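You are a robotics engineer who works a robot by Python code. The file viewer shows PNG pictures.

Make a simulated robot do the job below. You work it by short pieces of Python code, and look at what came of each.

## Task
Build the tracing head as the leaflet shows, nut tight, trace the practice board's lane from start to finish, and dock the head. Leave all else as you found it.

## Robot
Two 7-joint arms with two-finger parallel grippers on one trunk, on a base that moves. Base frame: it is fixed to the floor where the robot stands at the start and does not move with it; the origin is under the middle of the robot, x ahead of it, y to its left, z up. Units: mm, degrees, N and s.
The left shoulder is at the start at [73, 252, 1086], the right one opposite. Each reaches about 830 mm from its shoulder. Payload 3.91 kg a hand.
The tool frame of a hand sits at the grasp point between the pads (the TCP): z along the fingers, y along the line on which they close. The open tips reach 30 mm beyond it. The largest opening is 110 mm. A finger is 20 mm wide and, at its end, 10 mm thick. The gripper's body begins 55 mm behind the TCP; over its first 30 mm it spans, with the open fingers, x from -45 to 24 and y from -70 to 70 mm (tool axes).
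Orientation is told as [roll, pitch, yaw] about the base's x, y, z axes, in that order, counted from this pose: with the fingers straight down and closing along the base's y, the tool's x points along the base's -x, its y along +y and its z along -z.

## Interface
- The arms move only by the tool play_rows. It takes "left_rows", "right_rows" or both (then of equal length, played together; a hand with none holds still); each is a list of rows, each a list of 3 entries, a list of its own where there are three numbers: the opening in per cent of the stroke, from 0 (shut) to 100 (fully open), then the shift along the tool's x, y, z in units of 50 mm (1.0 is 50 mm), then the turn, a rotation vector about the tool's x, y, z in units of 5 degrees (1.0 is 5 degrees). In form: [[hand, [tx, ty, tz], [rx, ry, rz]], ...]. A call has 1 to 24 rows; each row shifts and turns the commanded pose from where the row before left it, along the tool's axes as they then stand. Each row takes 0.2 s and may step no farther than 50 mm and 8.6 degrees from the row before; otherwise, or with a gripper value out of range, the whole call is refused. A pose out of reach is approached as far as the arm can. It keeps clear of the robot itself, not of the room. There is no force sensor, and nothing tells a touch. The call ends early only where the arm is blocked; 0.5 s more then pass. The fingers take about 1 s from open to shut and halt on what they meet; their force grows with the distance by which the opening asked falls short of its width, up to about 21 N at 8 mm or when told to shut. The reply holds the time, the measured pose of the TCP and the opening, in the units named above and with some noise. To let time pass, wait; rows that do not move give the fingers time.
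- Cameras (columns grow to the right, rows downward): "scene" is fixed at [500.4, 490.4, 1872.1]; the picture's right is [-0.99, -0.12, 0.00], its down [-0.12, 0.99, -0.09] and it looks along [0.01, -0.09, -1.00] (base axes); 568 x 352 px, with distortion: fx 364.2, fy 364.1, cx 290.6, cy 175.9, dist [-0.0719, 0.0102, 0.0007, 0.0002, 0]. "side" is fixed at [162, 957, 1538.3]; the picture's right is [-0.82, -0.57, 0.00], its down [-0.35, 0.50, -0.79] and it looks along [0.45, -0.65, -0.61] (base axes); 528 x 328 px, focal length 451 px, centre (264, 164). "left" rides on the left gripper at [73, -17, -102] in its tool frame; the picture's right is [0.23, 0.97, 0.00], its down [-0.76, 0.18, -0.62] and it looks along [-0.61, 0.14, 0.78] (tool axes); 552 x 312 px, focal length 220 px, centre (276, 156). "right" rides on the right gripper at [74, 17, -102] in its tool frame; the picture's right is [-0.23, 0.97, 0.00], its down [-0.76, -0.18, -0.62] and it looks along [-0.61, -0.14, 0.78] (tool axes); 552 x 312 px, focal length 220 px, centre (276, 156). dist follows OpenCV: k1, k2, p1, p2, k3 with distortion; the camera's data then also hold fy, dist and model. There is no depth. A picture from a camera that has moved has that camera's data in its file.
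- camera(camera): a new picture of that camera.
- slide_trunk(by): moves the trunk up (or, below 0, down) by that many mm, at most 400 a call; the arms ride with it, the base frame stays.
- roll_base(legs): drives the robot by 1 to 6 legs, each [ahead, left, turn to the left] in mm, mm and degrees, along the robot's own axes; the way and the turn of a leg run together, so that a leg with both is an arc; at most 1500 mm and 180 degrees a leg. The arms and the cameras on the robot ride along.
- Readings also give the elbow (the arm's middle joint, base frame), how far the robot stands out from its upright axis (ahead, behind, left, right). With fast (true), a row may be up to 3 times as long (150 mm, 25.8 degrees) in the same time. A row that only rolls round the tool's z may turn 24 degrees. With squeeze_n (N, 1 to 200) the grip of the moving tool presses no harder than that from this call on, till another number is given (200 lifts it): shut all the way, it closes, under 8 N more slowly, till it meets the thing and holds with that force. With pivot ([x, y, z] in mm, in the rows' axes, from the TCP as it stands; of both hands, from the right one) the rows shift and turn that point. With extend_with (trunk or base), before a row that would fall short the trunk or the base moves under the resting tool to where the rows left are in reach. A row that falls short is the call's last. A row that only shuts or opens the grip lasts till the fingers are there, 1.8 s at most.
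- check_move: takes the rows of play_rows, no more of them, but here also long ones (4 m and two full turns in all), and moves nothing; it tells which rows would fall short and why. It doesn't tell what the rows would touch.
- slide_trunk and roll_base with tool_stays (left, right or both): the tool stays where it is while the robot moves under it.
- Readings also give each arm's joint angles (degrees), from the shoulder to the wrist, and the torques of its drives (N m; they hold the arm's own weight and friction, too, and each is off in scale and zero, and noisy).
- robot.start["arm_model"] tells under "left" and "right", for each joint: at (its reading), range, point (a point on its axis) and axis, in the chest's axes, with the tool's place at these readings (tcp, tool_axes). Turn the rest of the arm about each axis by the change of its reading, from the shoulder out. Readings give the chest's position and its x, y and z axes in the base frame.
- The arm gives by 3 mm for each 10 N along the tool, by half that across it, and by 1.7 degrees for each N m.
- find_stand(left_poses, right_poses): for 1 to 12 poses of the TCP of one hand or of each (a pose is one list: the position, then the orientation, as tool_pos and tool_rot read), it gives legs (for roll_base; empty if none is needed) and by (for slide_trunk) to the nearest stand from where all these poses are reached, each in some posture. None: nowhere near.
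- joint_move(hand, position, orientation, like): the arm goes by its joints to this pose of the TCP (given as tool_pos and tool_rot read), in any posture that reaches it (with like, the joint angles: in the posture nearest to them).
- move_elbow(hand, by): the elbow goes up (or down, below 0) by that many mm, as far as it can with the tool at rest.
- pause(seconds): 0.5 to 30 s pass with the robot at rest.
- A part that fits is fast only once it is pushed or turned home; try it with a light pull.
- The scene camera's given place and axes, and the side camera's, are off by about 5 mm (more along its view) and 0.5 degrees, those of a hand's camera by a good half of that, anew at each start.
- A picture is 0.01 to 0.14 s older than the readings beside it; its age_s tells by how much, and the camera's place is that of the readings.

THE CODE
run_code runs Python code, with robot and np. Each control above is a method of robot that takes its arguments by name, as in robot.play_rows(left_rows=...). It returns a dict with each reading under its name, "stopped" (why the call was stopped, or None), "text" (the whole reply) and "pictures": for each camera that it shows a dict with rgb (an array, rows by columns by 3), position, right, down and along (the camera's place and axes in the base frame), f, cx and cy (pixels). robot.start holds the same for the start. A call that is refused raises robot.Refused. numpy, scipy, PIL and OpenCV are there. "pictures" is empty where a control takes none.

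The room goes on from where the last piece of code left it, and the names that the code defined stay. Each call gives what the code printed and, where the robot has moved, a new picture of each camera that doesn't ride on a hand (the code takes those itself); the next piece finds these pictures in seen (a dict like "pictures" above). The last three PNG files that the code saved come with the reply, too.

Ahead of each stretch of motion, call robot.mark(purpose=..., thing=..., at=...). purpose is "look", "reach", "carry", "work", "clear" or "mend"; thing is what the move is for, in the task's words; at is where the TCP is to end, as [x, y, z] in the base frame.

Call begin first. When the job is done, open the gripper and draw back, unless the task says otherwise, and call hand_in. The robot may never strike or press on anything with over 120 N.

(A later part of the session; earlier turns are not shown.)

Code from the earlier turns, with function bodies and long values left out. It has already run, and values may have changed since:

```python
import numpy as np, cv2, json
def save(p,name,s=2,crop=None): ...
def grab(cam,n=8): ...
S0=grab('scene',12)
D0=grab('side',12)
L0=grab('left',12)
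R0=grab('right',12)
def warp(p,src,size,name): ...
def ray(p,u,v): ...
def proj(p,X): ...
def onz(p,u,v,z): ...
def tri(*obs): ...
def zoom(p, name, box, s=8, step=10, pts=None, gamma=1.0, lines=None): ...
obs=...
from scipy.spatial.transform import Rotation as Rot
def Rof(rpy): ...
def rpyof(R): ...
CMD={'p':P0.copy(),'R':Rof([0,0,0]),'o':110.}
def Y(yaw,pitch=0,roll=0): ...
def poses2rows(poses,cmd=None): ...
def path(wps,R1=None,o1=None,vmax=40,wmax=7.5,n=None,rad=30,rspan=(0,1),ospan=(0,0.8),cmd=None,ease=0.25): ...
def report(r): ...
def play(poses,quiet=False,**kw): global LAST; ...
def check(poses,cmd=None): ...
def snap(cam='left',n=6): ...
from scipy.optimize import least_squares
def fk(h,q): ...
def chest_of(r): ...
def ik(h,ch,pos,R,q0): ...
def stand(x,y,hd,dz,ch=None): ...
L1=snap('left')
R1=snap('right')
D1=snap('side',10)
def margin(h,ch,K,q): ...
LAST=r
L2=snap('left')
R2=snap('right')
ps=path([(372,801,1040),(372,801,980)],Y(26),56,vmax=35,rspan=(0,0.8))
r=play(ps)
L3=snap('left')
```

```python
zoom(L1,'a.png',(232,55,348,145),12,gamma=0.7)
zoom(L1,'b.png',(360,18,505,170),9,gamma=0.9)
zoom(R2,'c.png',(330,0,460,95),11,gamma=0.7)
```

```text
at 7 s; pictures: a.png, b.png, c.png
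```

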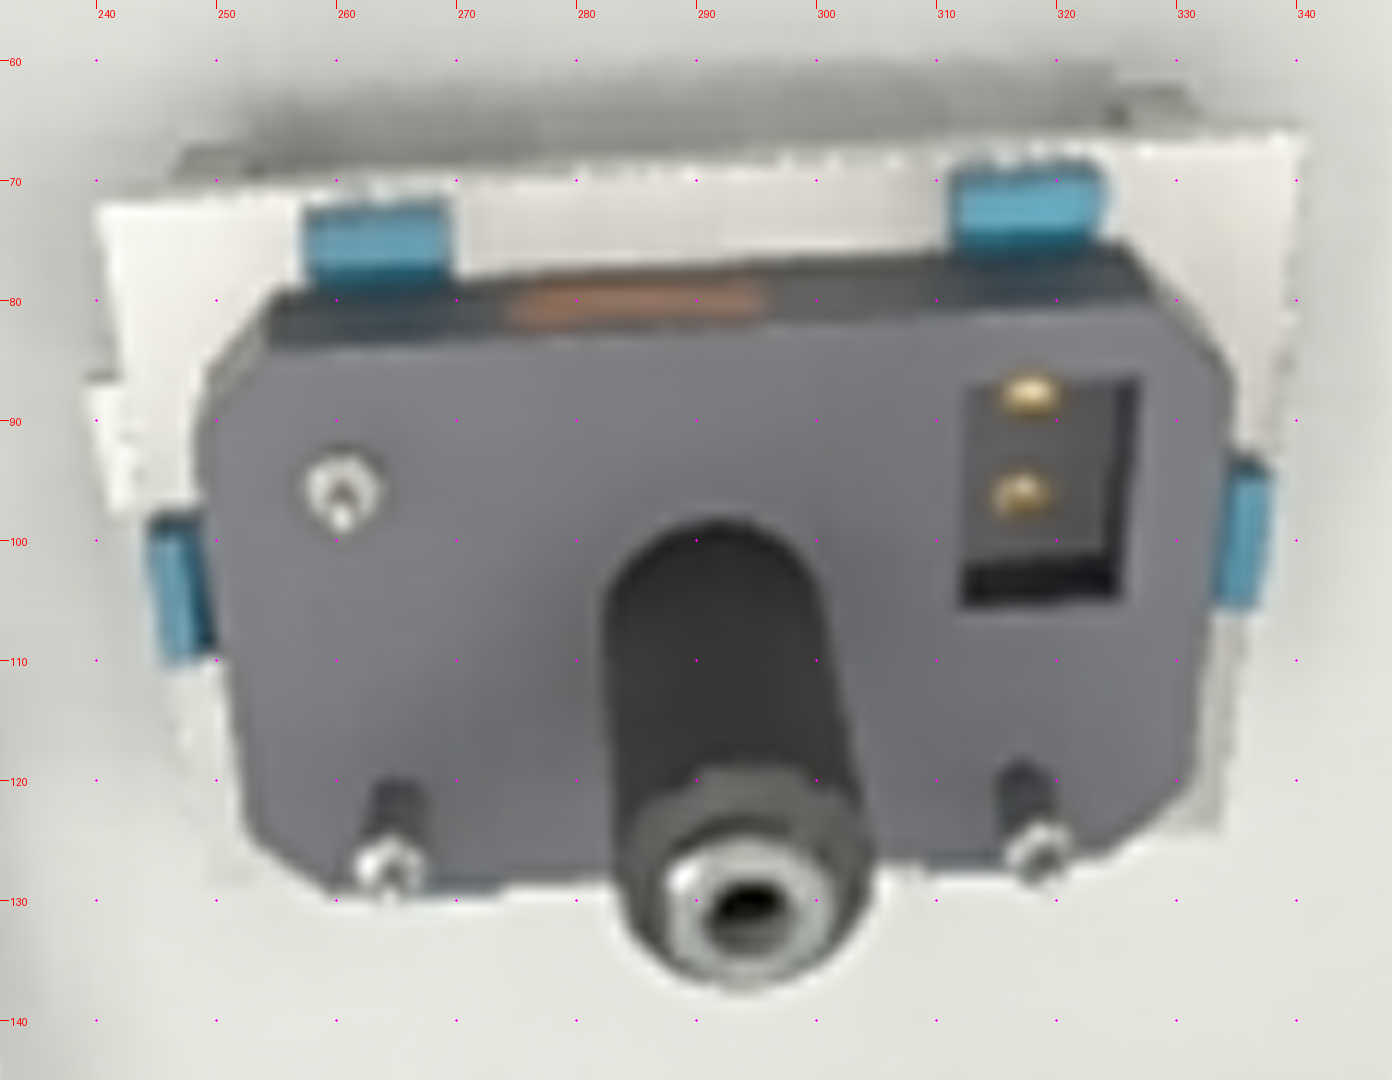

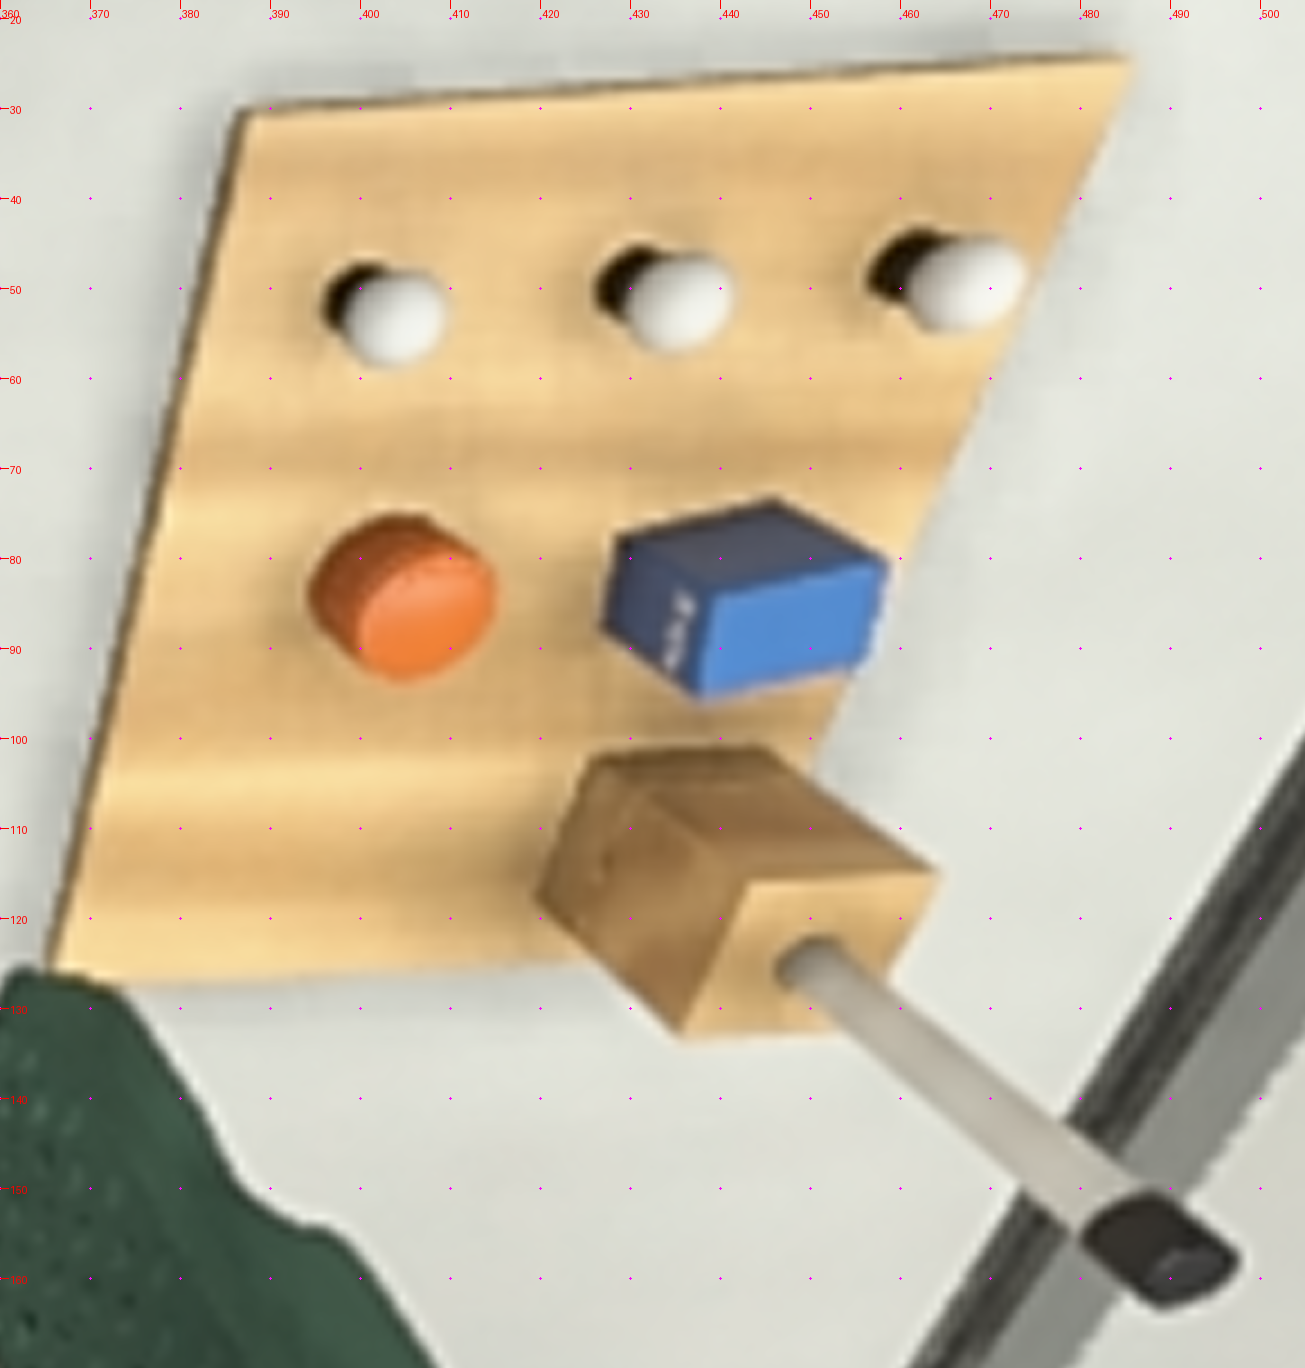

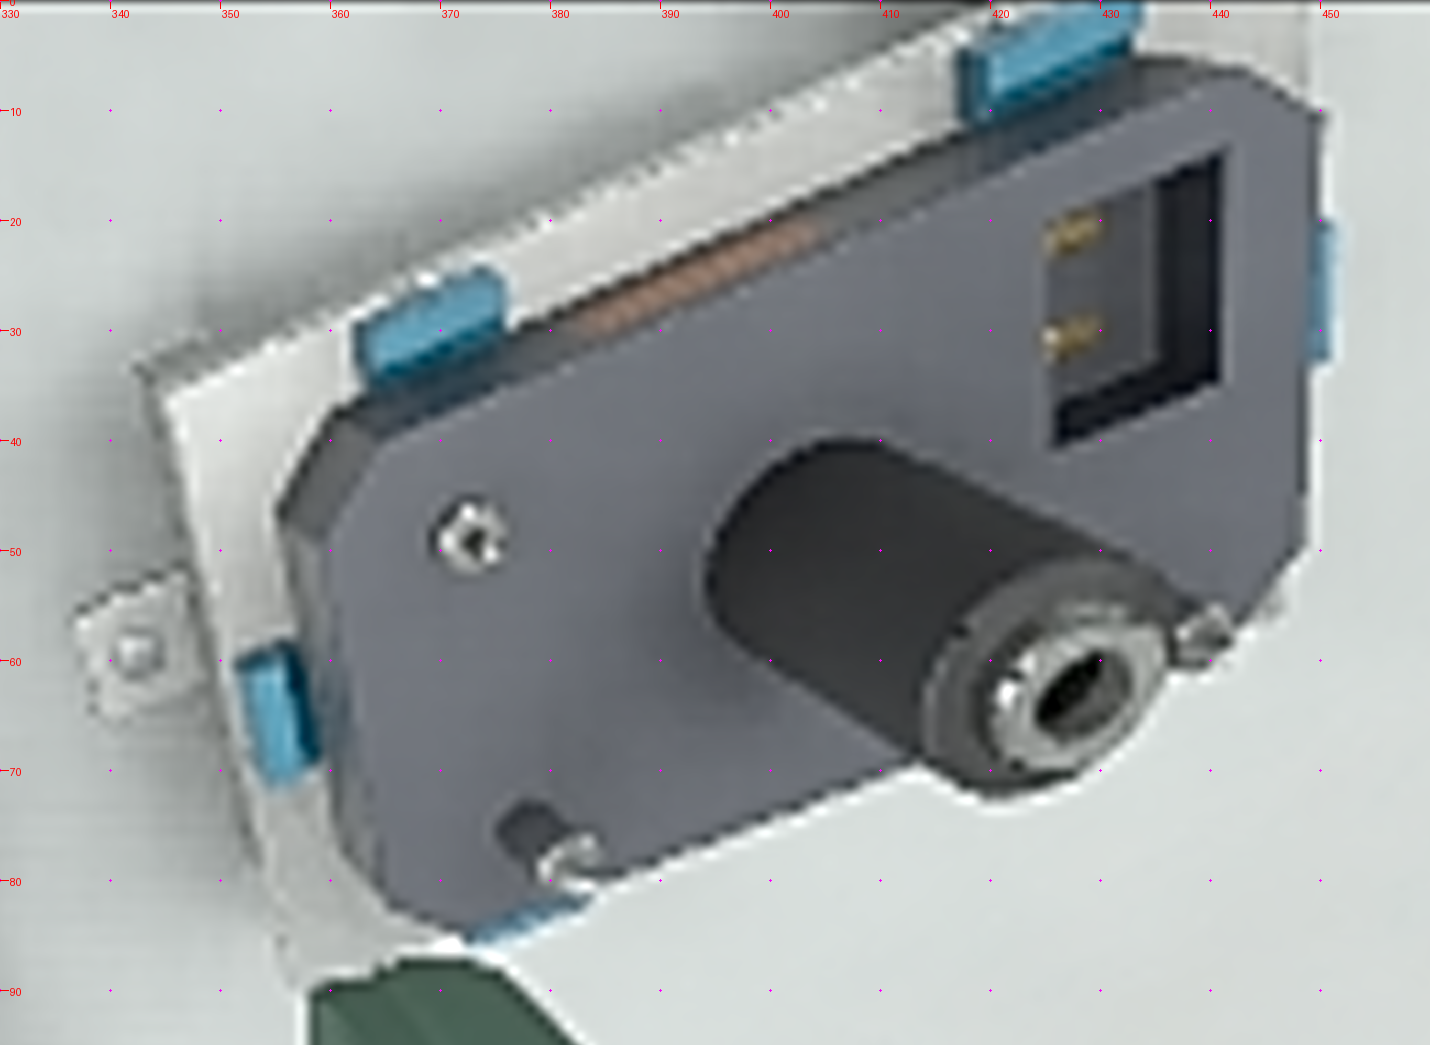

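```python
V={'L0':L0,'L1':L1,'L2':L2,'L3':L3,'R0':R0,'R1':R1,'R2':R2,'S':S0,'D':D1}
O={}
def add(v,**kw):
    for k,uv in kw.items(): O[(v,k)]=uv
nm={id(L0):'L0',id(S0):'S',id(D0):'D',id(R0):'R0'}
for k,o in obs.items():
    for p,u,v in o: O[(nm[id(p)],k)]=(u,v)
add('L3',bat1=(248.4,77.5),bat2=(290,86),bat3=(283.4,111.8),bat4=(245,104.1),batb1=(252.6,62.9),batb2=(287.6,70.6),hold1=(241.5,152.4),hold3=(284.6,165.8),hold2=(229,182.6),holdb1=(248.6,115.9),holdb3=(282.5,127.8),ball3=(321.9,23.2),nut=(187.1,54.2))
add('L2',bore=(91.3,73.7),postA=(80.4,35.7),postC=(156.7,82.4),pk1=(142.9,33.05),pk2=(159.8,33.5),pk3=(165.7,58.5),pk4=(149.8,57.6),dk2=(181,13.9),dk1=(61.9,6.1),
 ball1=(258.8,11.6),ball2=(292.9,13.6),ball3=(326.5,15.6),nut=(270.5,52.1),bat1=(299.8,51.9),bat2=(319.6,49.2),bat3=(319.8,63.4),bat4=(300.2,66),batb1=(298.1,46.5),batb2=(316.1,44.1),
 hold1=(305,88.3),hold3=(327.1,89.7),hold2=(302.3,108.7),holdb1=(302.1,76.1),holdb3=(321.5,77.1),pentop=(324.4,131.8),tray4=(245,100.3))
add('L1',bore=(294.3,131),postA=(260.6,95.8),postB=(264.5,127.3),postC=(318.7,126),pk1=(312.4,87.1),pk2=(327.1,86.3),pk3=(325.4,105.2),pk4=(311.8,105.8),dk1=(240,72.1),dk2=(340.7,66.7),
 ball1=(403.9,53.3),ball2=(435.6,51.7),ball3=(467.3,49.7),nut=(407.3,86.7),bat1=(439.1,84),bat2=(458.8,80.4),bat3=(456.2,92),bat4=(437.4,96.1),batb1=(428.3,77.8),batb2=(446.1,73.2),
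 hold1=(443.1,116),hold3=(464.7,114.9),hold2=(435.4,133.6),holdb1=(425.8,101.9),holdb3=(445,100.8),tray1=(387.7,30.4),tray2=(486.1,24.2),pentop=(492.8,159.9))
add('L0',batb1=(461.6,98),batb2=(482.7,93.3),hold3=(505.9,144.7),holdb1=(454.4,125.4),holdb3=(477,124),tray2=(538.7,35.9),dk1=(231.8,95),dk2=(357,88.5),bd1=(173.5,30.3),bd2=(219.5,180.7))
add('R2',bore=(428.5,63),postA=(372.8,48.8),postB=(381.8,78.4),postC=(439.4,58),pk2=(441.6,13.5),pk3=(441.1,34.7),pk4=(425.7,40.8),dk1=(345,36.4))
add('S',tray4=(278.2,292.8),tray2=(362,342.8),bd1=(341,156.3),bd2=(237.3,174.6),bd3=(215.3,33.1),bd4=(313.7,16.5))
add('R0',bd2=(478,136.2),bd4=(247,121))
add('D',bd1=(351.5,228.4),bd2=(219.5,198.7),bd3=(274.8,106.6))
add('L3',tray4=(133,123.5))
def blob(p,uv,col,r=16):
    a=p['rgb']; u,v=int(uv[0]),int(uv[1]); x0,y0=max(u-r,0),max(v-r,0); w=a[y0:v+r,x0:u+r]
    s=(w[...,1]-np.maximum(w[...,0],w[...,2])) if col=='g' else (w[...,0]-np.maximum(w[...,1],w[...,2]))
    m=s>0.5*np.percentile(s,98); yy,xx=np.nonzero(m); return (xx.mean()+x0+.5,yy.mean()+y0+.5)
for v,k,c,X in [('L1','start','g',(462.7,290.5,868)),('L1','finish','r',(668,33,868)),('R1','start','g',(462.7,290.5,868)),('R1','finish','r',(668,33,868)),('R2','start','g',(462.7,290.5,868)),('D','start','g',(462.7,290.5,868))]:
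    O[(v,k)]=blob(V[v],proj(V[v],X)[0],c); print(v,k,np.round(O[(v,k)],1),proj(V[v],X).round(1))
FO=[(110,1,-1,192.8,88.3),(110,-1,-1,192.5,116),(110,1,1,361,125.5),(110,-1,1,349.7,147),(55.5,1,-1,237.8,98.3),(55.5,1,1,323.8,117.2),(55.5,-1,1,314.2,140.3)]
def camR(p): 
    M=np.array([p['right'],p['down'],p['along']]).T; U,_,W=np.linalg.svd(M); return U@W
MNT={}
for h,ps_ in(('left',[L0,L1,L2,L3]),('right',[R0,R1,R2])):
    MNT[h]=(np.mean([p['tR'].T@(p['position']-p['tp']) for p in ps_],0),Rot.from_matrix([p['tR'].T@camR(p) for p in ps_]).mean().as_matrix())
CAL={c:np.zeros(6) for c in('left','right','scene','side')}
def fix(p,cal=None,dv=None):
    c=p['cam']; cal=CAL[c] if cal is None else cal; q=dict(p)
    dR=Rot.from_rotvec(np.radians(cal[3:6])).as_matrix()
    if c in MNT:
        t,Rm=MNT[c]; Rc=camR(p); tR=Rc@Rm.T; tp=p['tp']
        if dv is not None: tp=tp+dv[:3]; tR=Rot.from_rotvec(np.radians(dv[3:])).as_matrix()@tR
        q['position']=tp+tR@(t+cal[:3]); Rc=tR@dR@Rm; q['tp']=tp; q['tR']=tR
    else:
        q['position']=p['position']+cal[:3]; Rc=dR@camR(p)
    q['right'],q['down'],q['along']=Rc.T; return q
def toolcam(h='left',cal=None):
    cal=CAL[h] if cal is None else cal; t,Rm=MNT[h]; Rc=Rot.from_rotvec(np.radians(cal[3:6])).as_matrix()@Rm
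    return dict(position=t+cal[:3],right=Rc[:,0],down=Rc[:,1],along=Rc[:,2],f=220.2,cx=276.,cy=156.)
PT={}; DV={}; FG=np.array([10.,0,30])
def BA(verbose=True,sig=0.35):
    global FG
    names=sorted({k for v,k in O if sum(1 for v2,k2 in O if k2==k)>1}); hv=[v for v in V if V[v]['cam'] in MNT]; cams=list(CAL)
    x0=np.r_[np.concatenate([CAL[c] for c in cams]),FG,np.concatenate([DV.get(v,np.zeros(6)) for v in hv]),np.concatenate([PT[k] if k in PT else tri(*[(fix(V[v]),*uv) for (v,k2),uv in O.items() if k2==k])[0] for k in names])]
    byv={v:[(names.index(k),uv) for (v2,k),uv in O.items() if v2==v and k in names] for v in V}
    def un(x):
        return {c:x[6*i:6*i+6] for i,c in enumerate(cams)},x[24:27],{v:x[27+6*i:33+6*i] for i,v in enumerate(hv)},x[27+6*len(hv):].reshape(-1,3)
    def f(x):
        cal,fg,dv,P=un(x); r=[]
        for v,l in byv.items():
            if l: r.append(((proj(fix(V[v],cal[V[v]['cam']],dv.get(v)),P[[i for i,_ in l]])-np.array([uv for _,uv in l]))/sig).ravel())
        tc=toolcam('left',cal['left'])
        r.append(((proj(tc,[(sx*fg[0],sy*(o/2+fg[1]),fg[2]) for o,sx,sy,u,v in FO])-np.array([q[3:] for q in FO]))/0.6).ravel())
        r.append((fg-[10,0,30])/[.7,.7,1.0])
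        for c in cams: r.append(cal[c]/(np.array([3,3,3,.3,.3,.3]) if c in MNT else np.array([6,6,8,.5,.5,.5])))
        for v in hv: r.append(dv[v]/[.3,.3,.3,.06,.06,.06])
        return np.concatenate(r)
    s=least_squares(f,x0,loss='soft_l1',f_scale=1.5,x_scale='jac',max_nfev=25)
    cal,fg,dv,P=un(s.x); CAL.update(cal); DV.update(dv); FG=fg; PT.update({k:P[i] for i,k in enumerate(names)})
    sd=np.sqrt(np.diag(np.linalg.inv(s.jac.T@s.jac))); sc,sf,sv,sP=un(sd)
    if verbose:
        for c in cams: print(c,cal[c].round(2),'+-',sc[c].round(2))
        print('finger',fg.round(2),'rms',np.sqrt(np.mean(s.fun**2)).round(2))
        for v in hv: print(v,dv[v].round(2))
        for i,k in enumerate(names): print(k,P[i].round(1),sP[i].round(1))
    for (v,k),uv in O.items():
        if k in names:
            e=proj(F(v),PT[k])[0]-uv
            if np.abs(e).max()>0.8: print('resid',v,k,e.round(1))
def F(v): return fix(V[v],None,DV.get(v))
BA()
```

```text
L1 start [176.4  64.2] [[178.1  65.1]]
L1 finish [ 63.5 126.5] [[ 67.4 127.7]]
R1 start [414.1  45.5] [[414.5  44.4]]
R1 finish [306.4 145.5] [[306.9 144.3]]
R2 start [280.7  54.6] [[281.1  53.8]]
D start [323.3 204.5] [[325.7 204.9]]
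left [-4.35  0.26  2.31 -0.03 -0.09 -0.25] +- [0.69 0.32 1.31 0.09 0.12 0.09]
right [-1.59  0.6  -0.37 -0.07 -0.07  0.33] +- [1.71 1.65 1.68 0.17 0.19 0.14]
scene [-2.07  1.88 -2.37 -0.35 -0.41 -0.03] +- [3.52 2.48 1.68 0.14 0.21 0.11]
side [-0.84  3.72 -1.53 -0.36  0.01 -0.07] +- [2.46 1.9  3.25 0.17 0.22 0.12]
finger [ 9.48  0.69 29.79] rms 0.56
L0 [ 0.29  0.12  0.33  0.01 -0.06 -0.05]
L1 [-0.3  -0.62 -0.38 -0.12  0.21 -0.  ]
L2 [ 0.17  0.39 -0.1   0.08 -0.03  0.08]
L3 [-0.17 -0.07  0.13  0.    0.01 -0.  ]
R0 [ 0.1   0.07  0.14  0.04 -0.06 -0.01]
R1 [-0.14 -0.14 -0.13 -0.06  0.07 -0.  ]
R2 [ 0.05  0.07 -0.    0.02 -0.01 -0.  ]
ball1 [345.8 693.7 887.4] [0.8 0.7 1.8]
ball2 [329.7 746.6 887.3] [0.7 0.8 1.8]
ball3 [314.  798.9 887.9] [0.7 0.6 1.8]
bat1 [375.6 777.  907.4] [0.7 0.6 1.7]
bat2 [360.3 806.6 907.7] [0.7 0.7 1.7]
bat3 [380.3 816.8 908.8] [0.8 0.7 1.7]
bat4 [395.5 787.3 908.7] [0.8 0.6 1.7]
batb1 [375.  776.8 871.8] [0.8 0.6 1.8]
batb2 [360.4 806.2 869.9] [0.8 0.7 1.8]
bd1 [383.6 323.  871.4] [1.1 1.  2.5]
bd2 [663.1 405.9 869. ] [1.5 0.9 2. ]
bd3 [784.7   2.2 869.8] [2.5 2.6 3.6]
bd4 [504.5 -80.4 872. ] [2.  1.9 3.6]
bore [ 467.7  515.4 1025.1] [0.9 0.5 1.5]
dk1 [438.2 414.3 912.6] [1.1 0.6 1.9]
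dk2 [387.2 583.5 914.1] [0.9 0.6 1.8]
finish [671.   30.6 869.1] [1.8 1.3 2.3]
hold1 [422.2 805.3 933.1] [0.8 0.6 1.6]
hold2 [459.6 816.4 933.4] [0.9 0.7 1.6]
hold3 [410.8 843.2 933. ] [0.8 0.8 1.7]
holdb1 [422.3 805.4 870. ] [0.9 0.7 1.8]
holdb3 [410.5 842.8 870.2] [0.9 0.9 1.9]
nut [396.2 730.9 893.3] [0.8 0.5 1.6]
pentop [ 434.7  828.8 1044.1] [0.9 1.  1.7]
pk1 [424.5 541.1 941.3] [0.9 0.5 1.7]
pk2 [416.9 564.6 942. ] [0.8 0.5 1.6]
pk3 [450.3 574.7 941.9] [0.9 0.5 1.7]
pk4 [457.4 551.  941.6] [0.9 0.5 1.7]
postA [457.9 456.7 947. ] [1.  0.5 1.7]
postB [508.5 475.3 963.2] [1.2 0.6 1.9]
postC [483.4 570.5 963.5] [0.9 0.5 1.6]
start [466.9 289.6 869.1] [1.1 0.7 1.8]
tray1 [320.9 656.  865.2] [0.8 1.3 2.8]
tray2 [272.5 817.3 867.5] [0.8 1.5 2.3]
tray4 [512.6 712.3 866.4] [1.2 0.7 1.9]
at 7 s; pictures: none, as the robot has not moved
```

```python
def sync():
    CMD['p']=np.array(LAST['left_tool_pos'],float)
sync()
ps=path([(377.9,796.9,955),(377.9,796.9,920)],Y(27.2),52,n=5,rad=15,rspan=(0,0.5))
robot.mark(purpose='reach',thing='battery',at=[378,797,920])
r=play(ps)
L4=snap('left'); V['L4']=L4
pts=proj(fix(L4),[PT[k] for k in('bat1','bat2','bat3','bat4','batb1','batb2','nut','holdb1','holdb3')])
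zoom(L4,'a.png',(195,60,355,200),9,pts=pts,gamma=.8); save(L4,'b.png',2.5)
```

```text
t 8.4 stop None pos [378.1 793.5 921. ] rot [0.3, -0.1, 27.3] open 52.7
  meas-cmd [ 0.2 -3.4  1. ] [0.31 0.05 0.1 ] q [-12.1, 103.0, 8.5, 103.4, 95.6, -63.7, 37.6] tq [10.31, 11.9, 8.03, 0.45, -0.1, -0.04, -0.11]
at 8 s; pictures: scene, side, a.png, b.png
```

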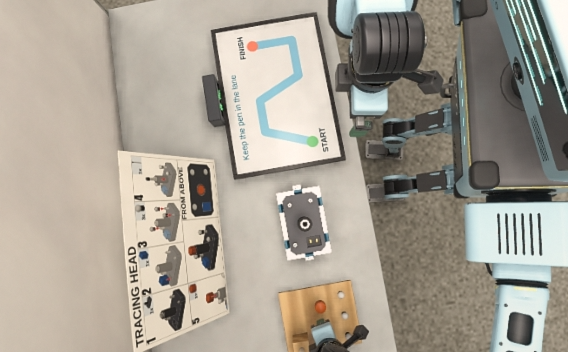

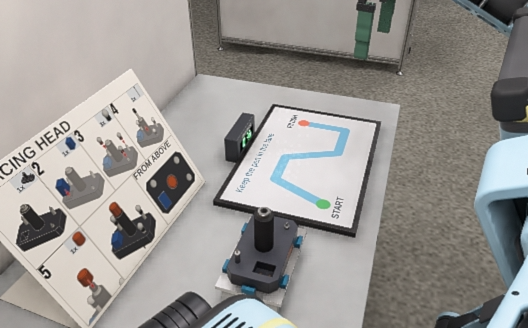

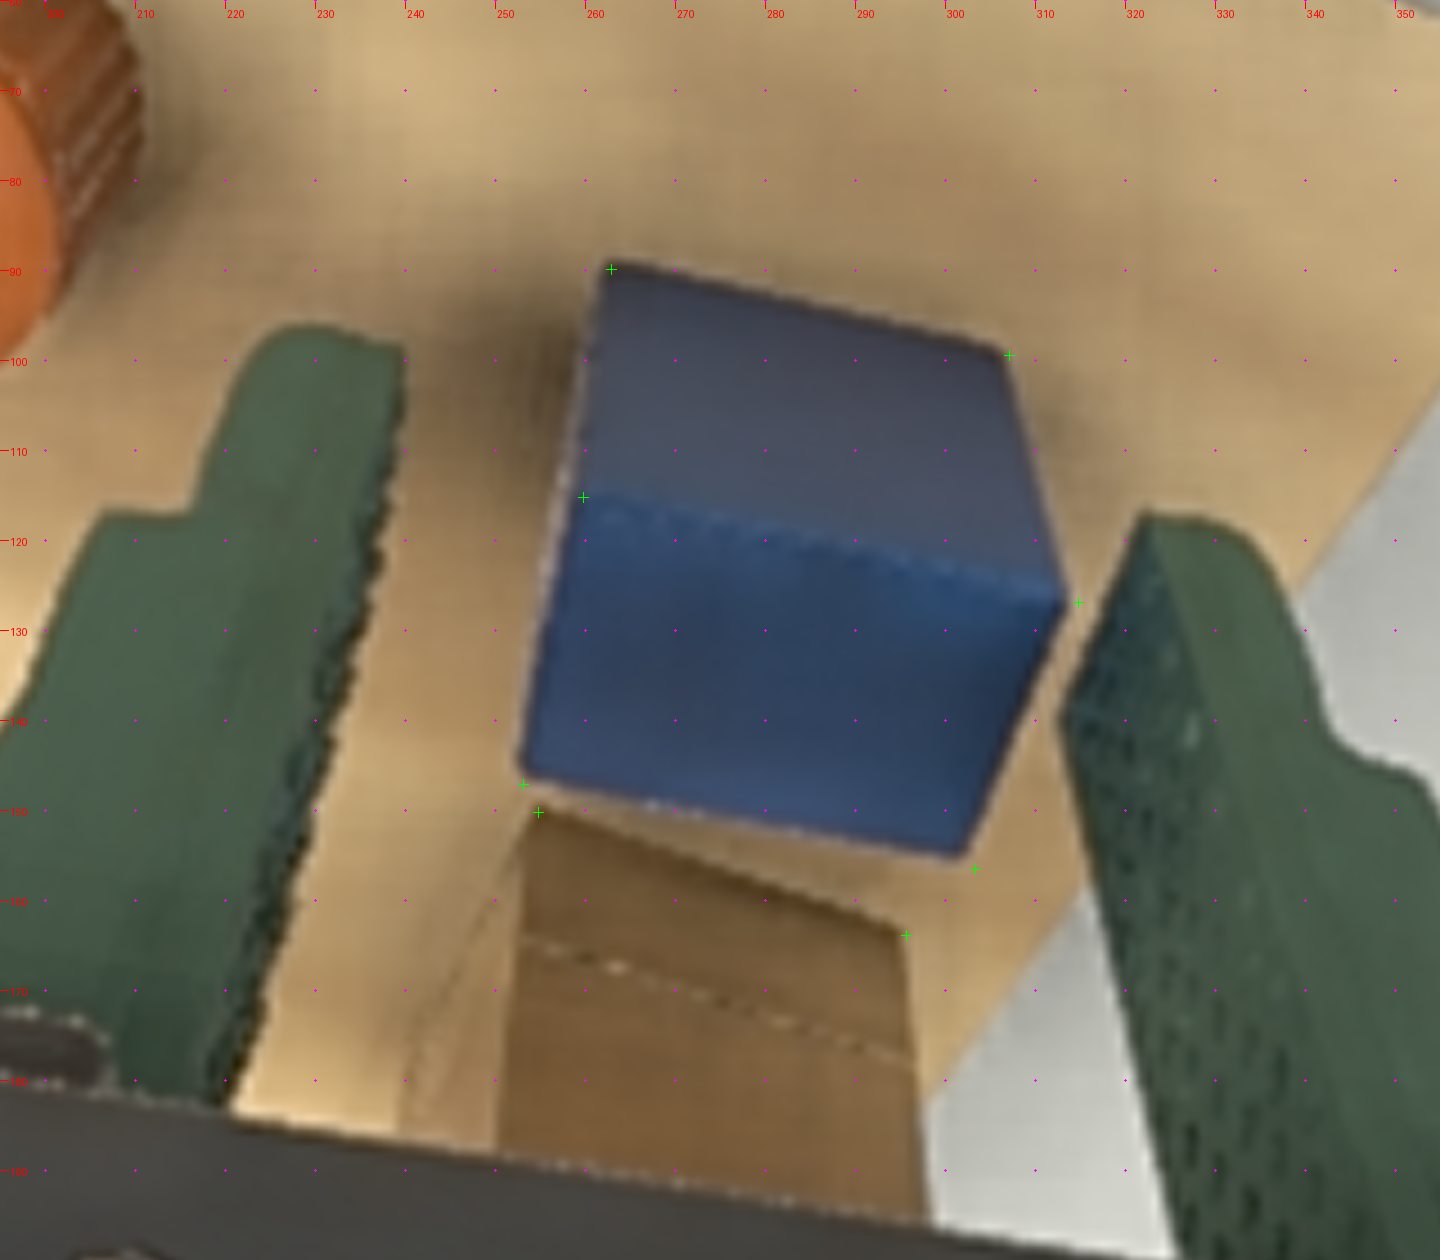

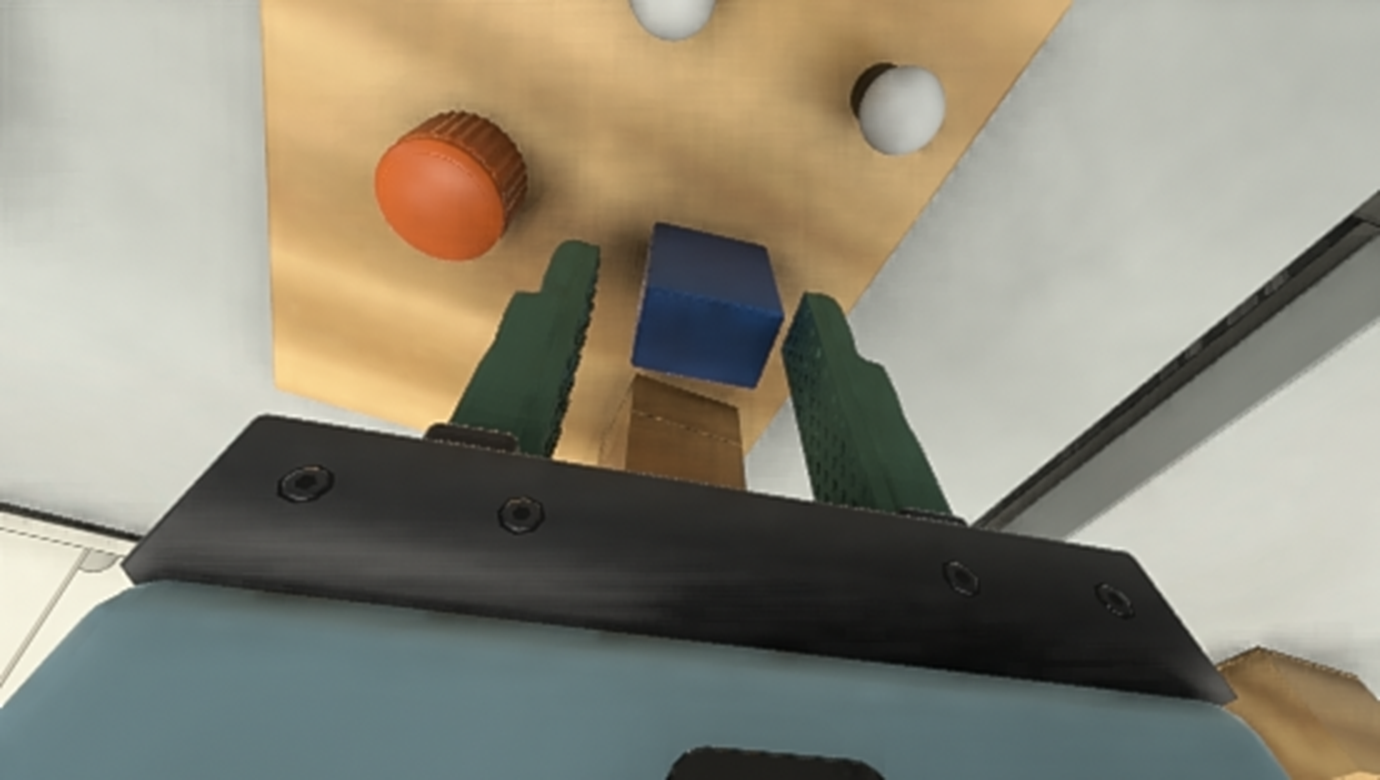

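```python
add('L4',bat1=(259.3,114.6),bat2=(313.7,125.8),bat3=(302,155.4),bat4=(252.3,146),batb1=(262.2,88.6),batb2=(306.6,98.7),holdb1=(254.3,149.3),holdb3=(295.5,163),ball3=(361,43.9),nut=(176.2,79.4),tray4=(110.4,155))
FO+= [(52.7,1,-1,239.9,98.6),(52.7,1,1,322,116.6),(52.7,-1,1,312.6,139.7)]
CMD['p']=np.array([377.8,794.1,920.6])
robot.mark(purpose='reach',thing='battery',at=[378,797,920])
tp=np.array([377.6,797.0,920.2])
r=play([(tp,Y(27.2),44),(tp,Y(27.2),0)])
L5=snap('left'); zoom(L5,'a.png',(215,70,345,180),11,gamma=.8)
BA(verbose=False); print(CAL['left'].round(2),FG)
```

```text
t 9.2 stop None pos [377.6 797.2 920.7] rot [0.1, -0.1, 27.3] open 33.0
  meas-cmd [0.  0.2 0.5] [ 0.13 -0.04  0.1 ] q [-11.4, 102.5, 8.2, 102.9, 95.5, -64.1, 36.9] tq [9.17, 12.86, 8.44, 0.76, 0.0, 0.1, -0.02]
[-4.47  0.46  2.23  0.05 -0.05 -0.21] [ 9.47208451  0.73933881 29.81551758]
at 9 s; pictures: scene, side, a.png
```

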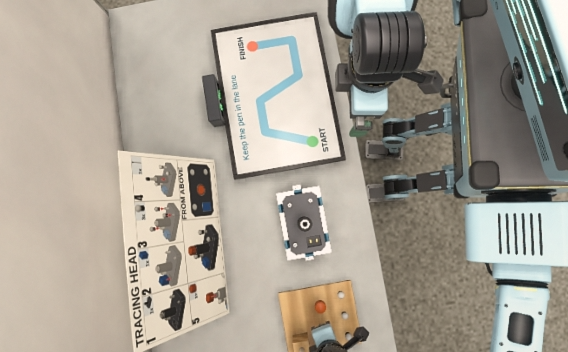

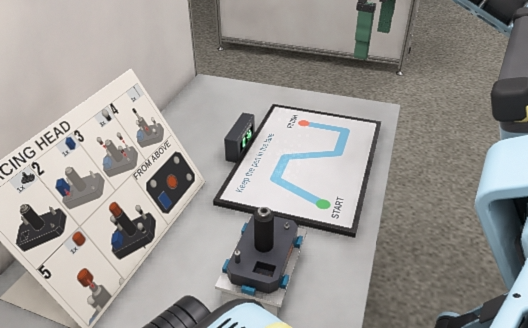

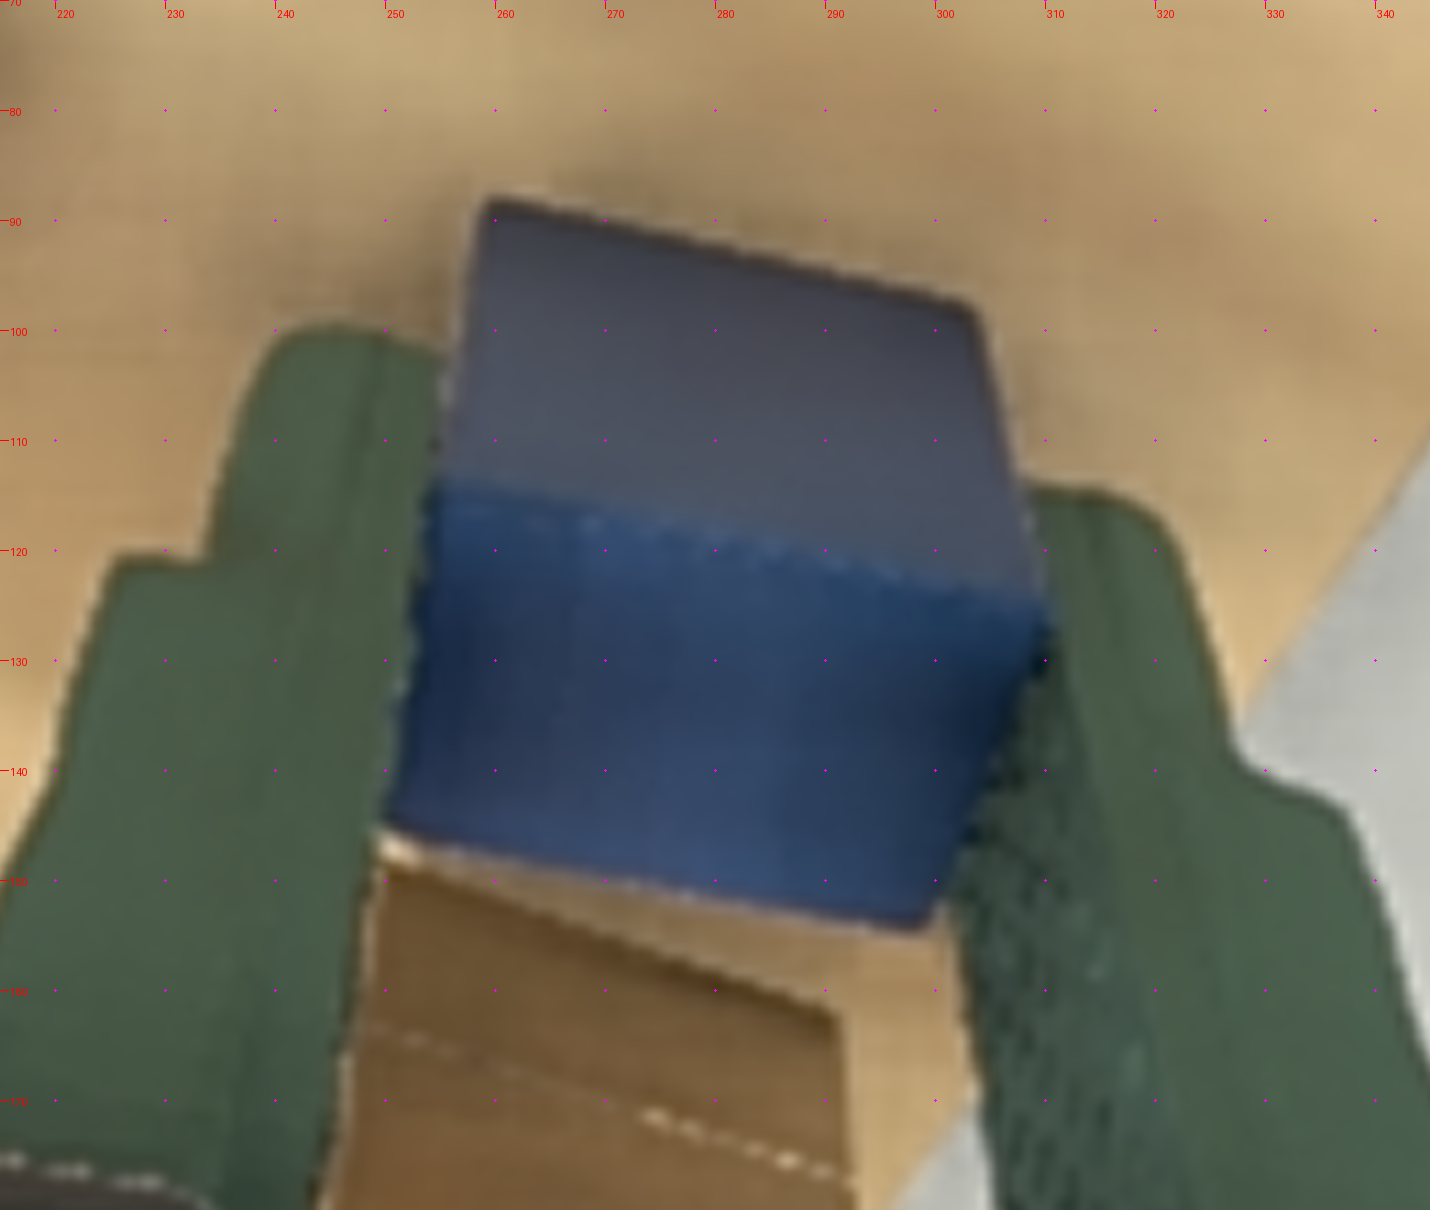

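```python
pk=np.mean([PT[k] for k in('pk1','pk2','pk3','pk4')],0); print(pk)
ps=path([(376,795,985),(385,690,1025),(pk[0],pk[1],1035),(pk[0],pk[1],1003)],Y(-73.2),0,n=24,rad=45,rspan=(0.22,0.92),ease=0.15)
rows=poses2rows(ps); print(max(np.linalg.norm(r[2]) for r in rows)*5,max(np.linalg.norm(r[1]) for r in rows)*50)
check(ps)
robot.mark(purpose='carry',thing='battery',at=[437,558,978])
r=play(ps)
L6=snap('left'); D6=snap('side'); S6=snap('scene'); R6=snap('right')
pts=proj(fix(L6),[PT[k] for k in('pk1','pk2','pk3','pk4','postA','postB','postC','bore','dk1','dk2')])
zoom(L6,'a.png',(195,30,365,190),8.5,pts=pts,gamma=.7); save(L6,'b.png',2.5); zoom(D6,'c.png',(205,195,320,328),9,gamma=0.7)
```

```text
[437.15106124 557.4133207  941.75848544]
7.0308123249299985 15.974284540101166
every row is in reach
t 14.4 stop None pos [ 436.8  557.4 1002.2] rot [0.1, 0.0, -73.1] open 33.0
  meas-cmd [-0.35 -0.01 -0.8 ] [ 0.03 -0.1   0.1 ] q [-26.5, 132.4, 35.2, 119.4, 106.6, -60.3, -25.9] tq [14.65, 4.26, 7.28, -0.58, -0.09, -0.05, -0.07]
at 14 s; pictures: scene, side, a.png, b.png, c.png
```

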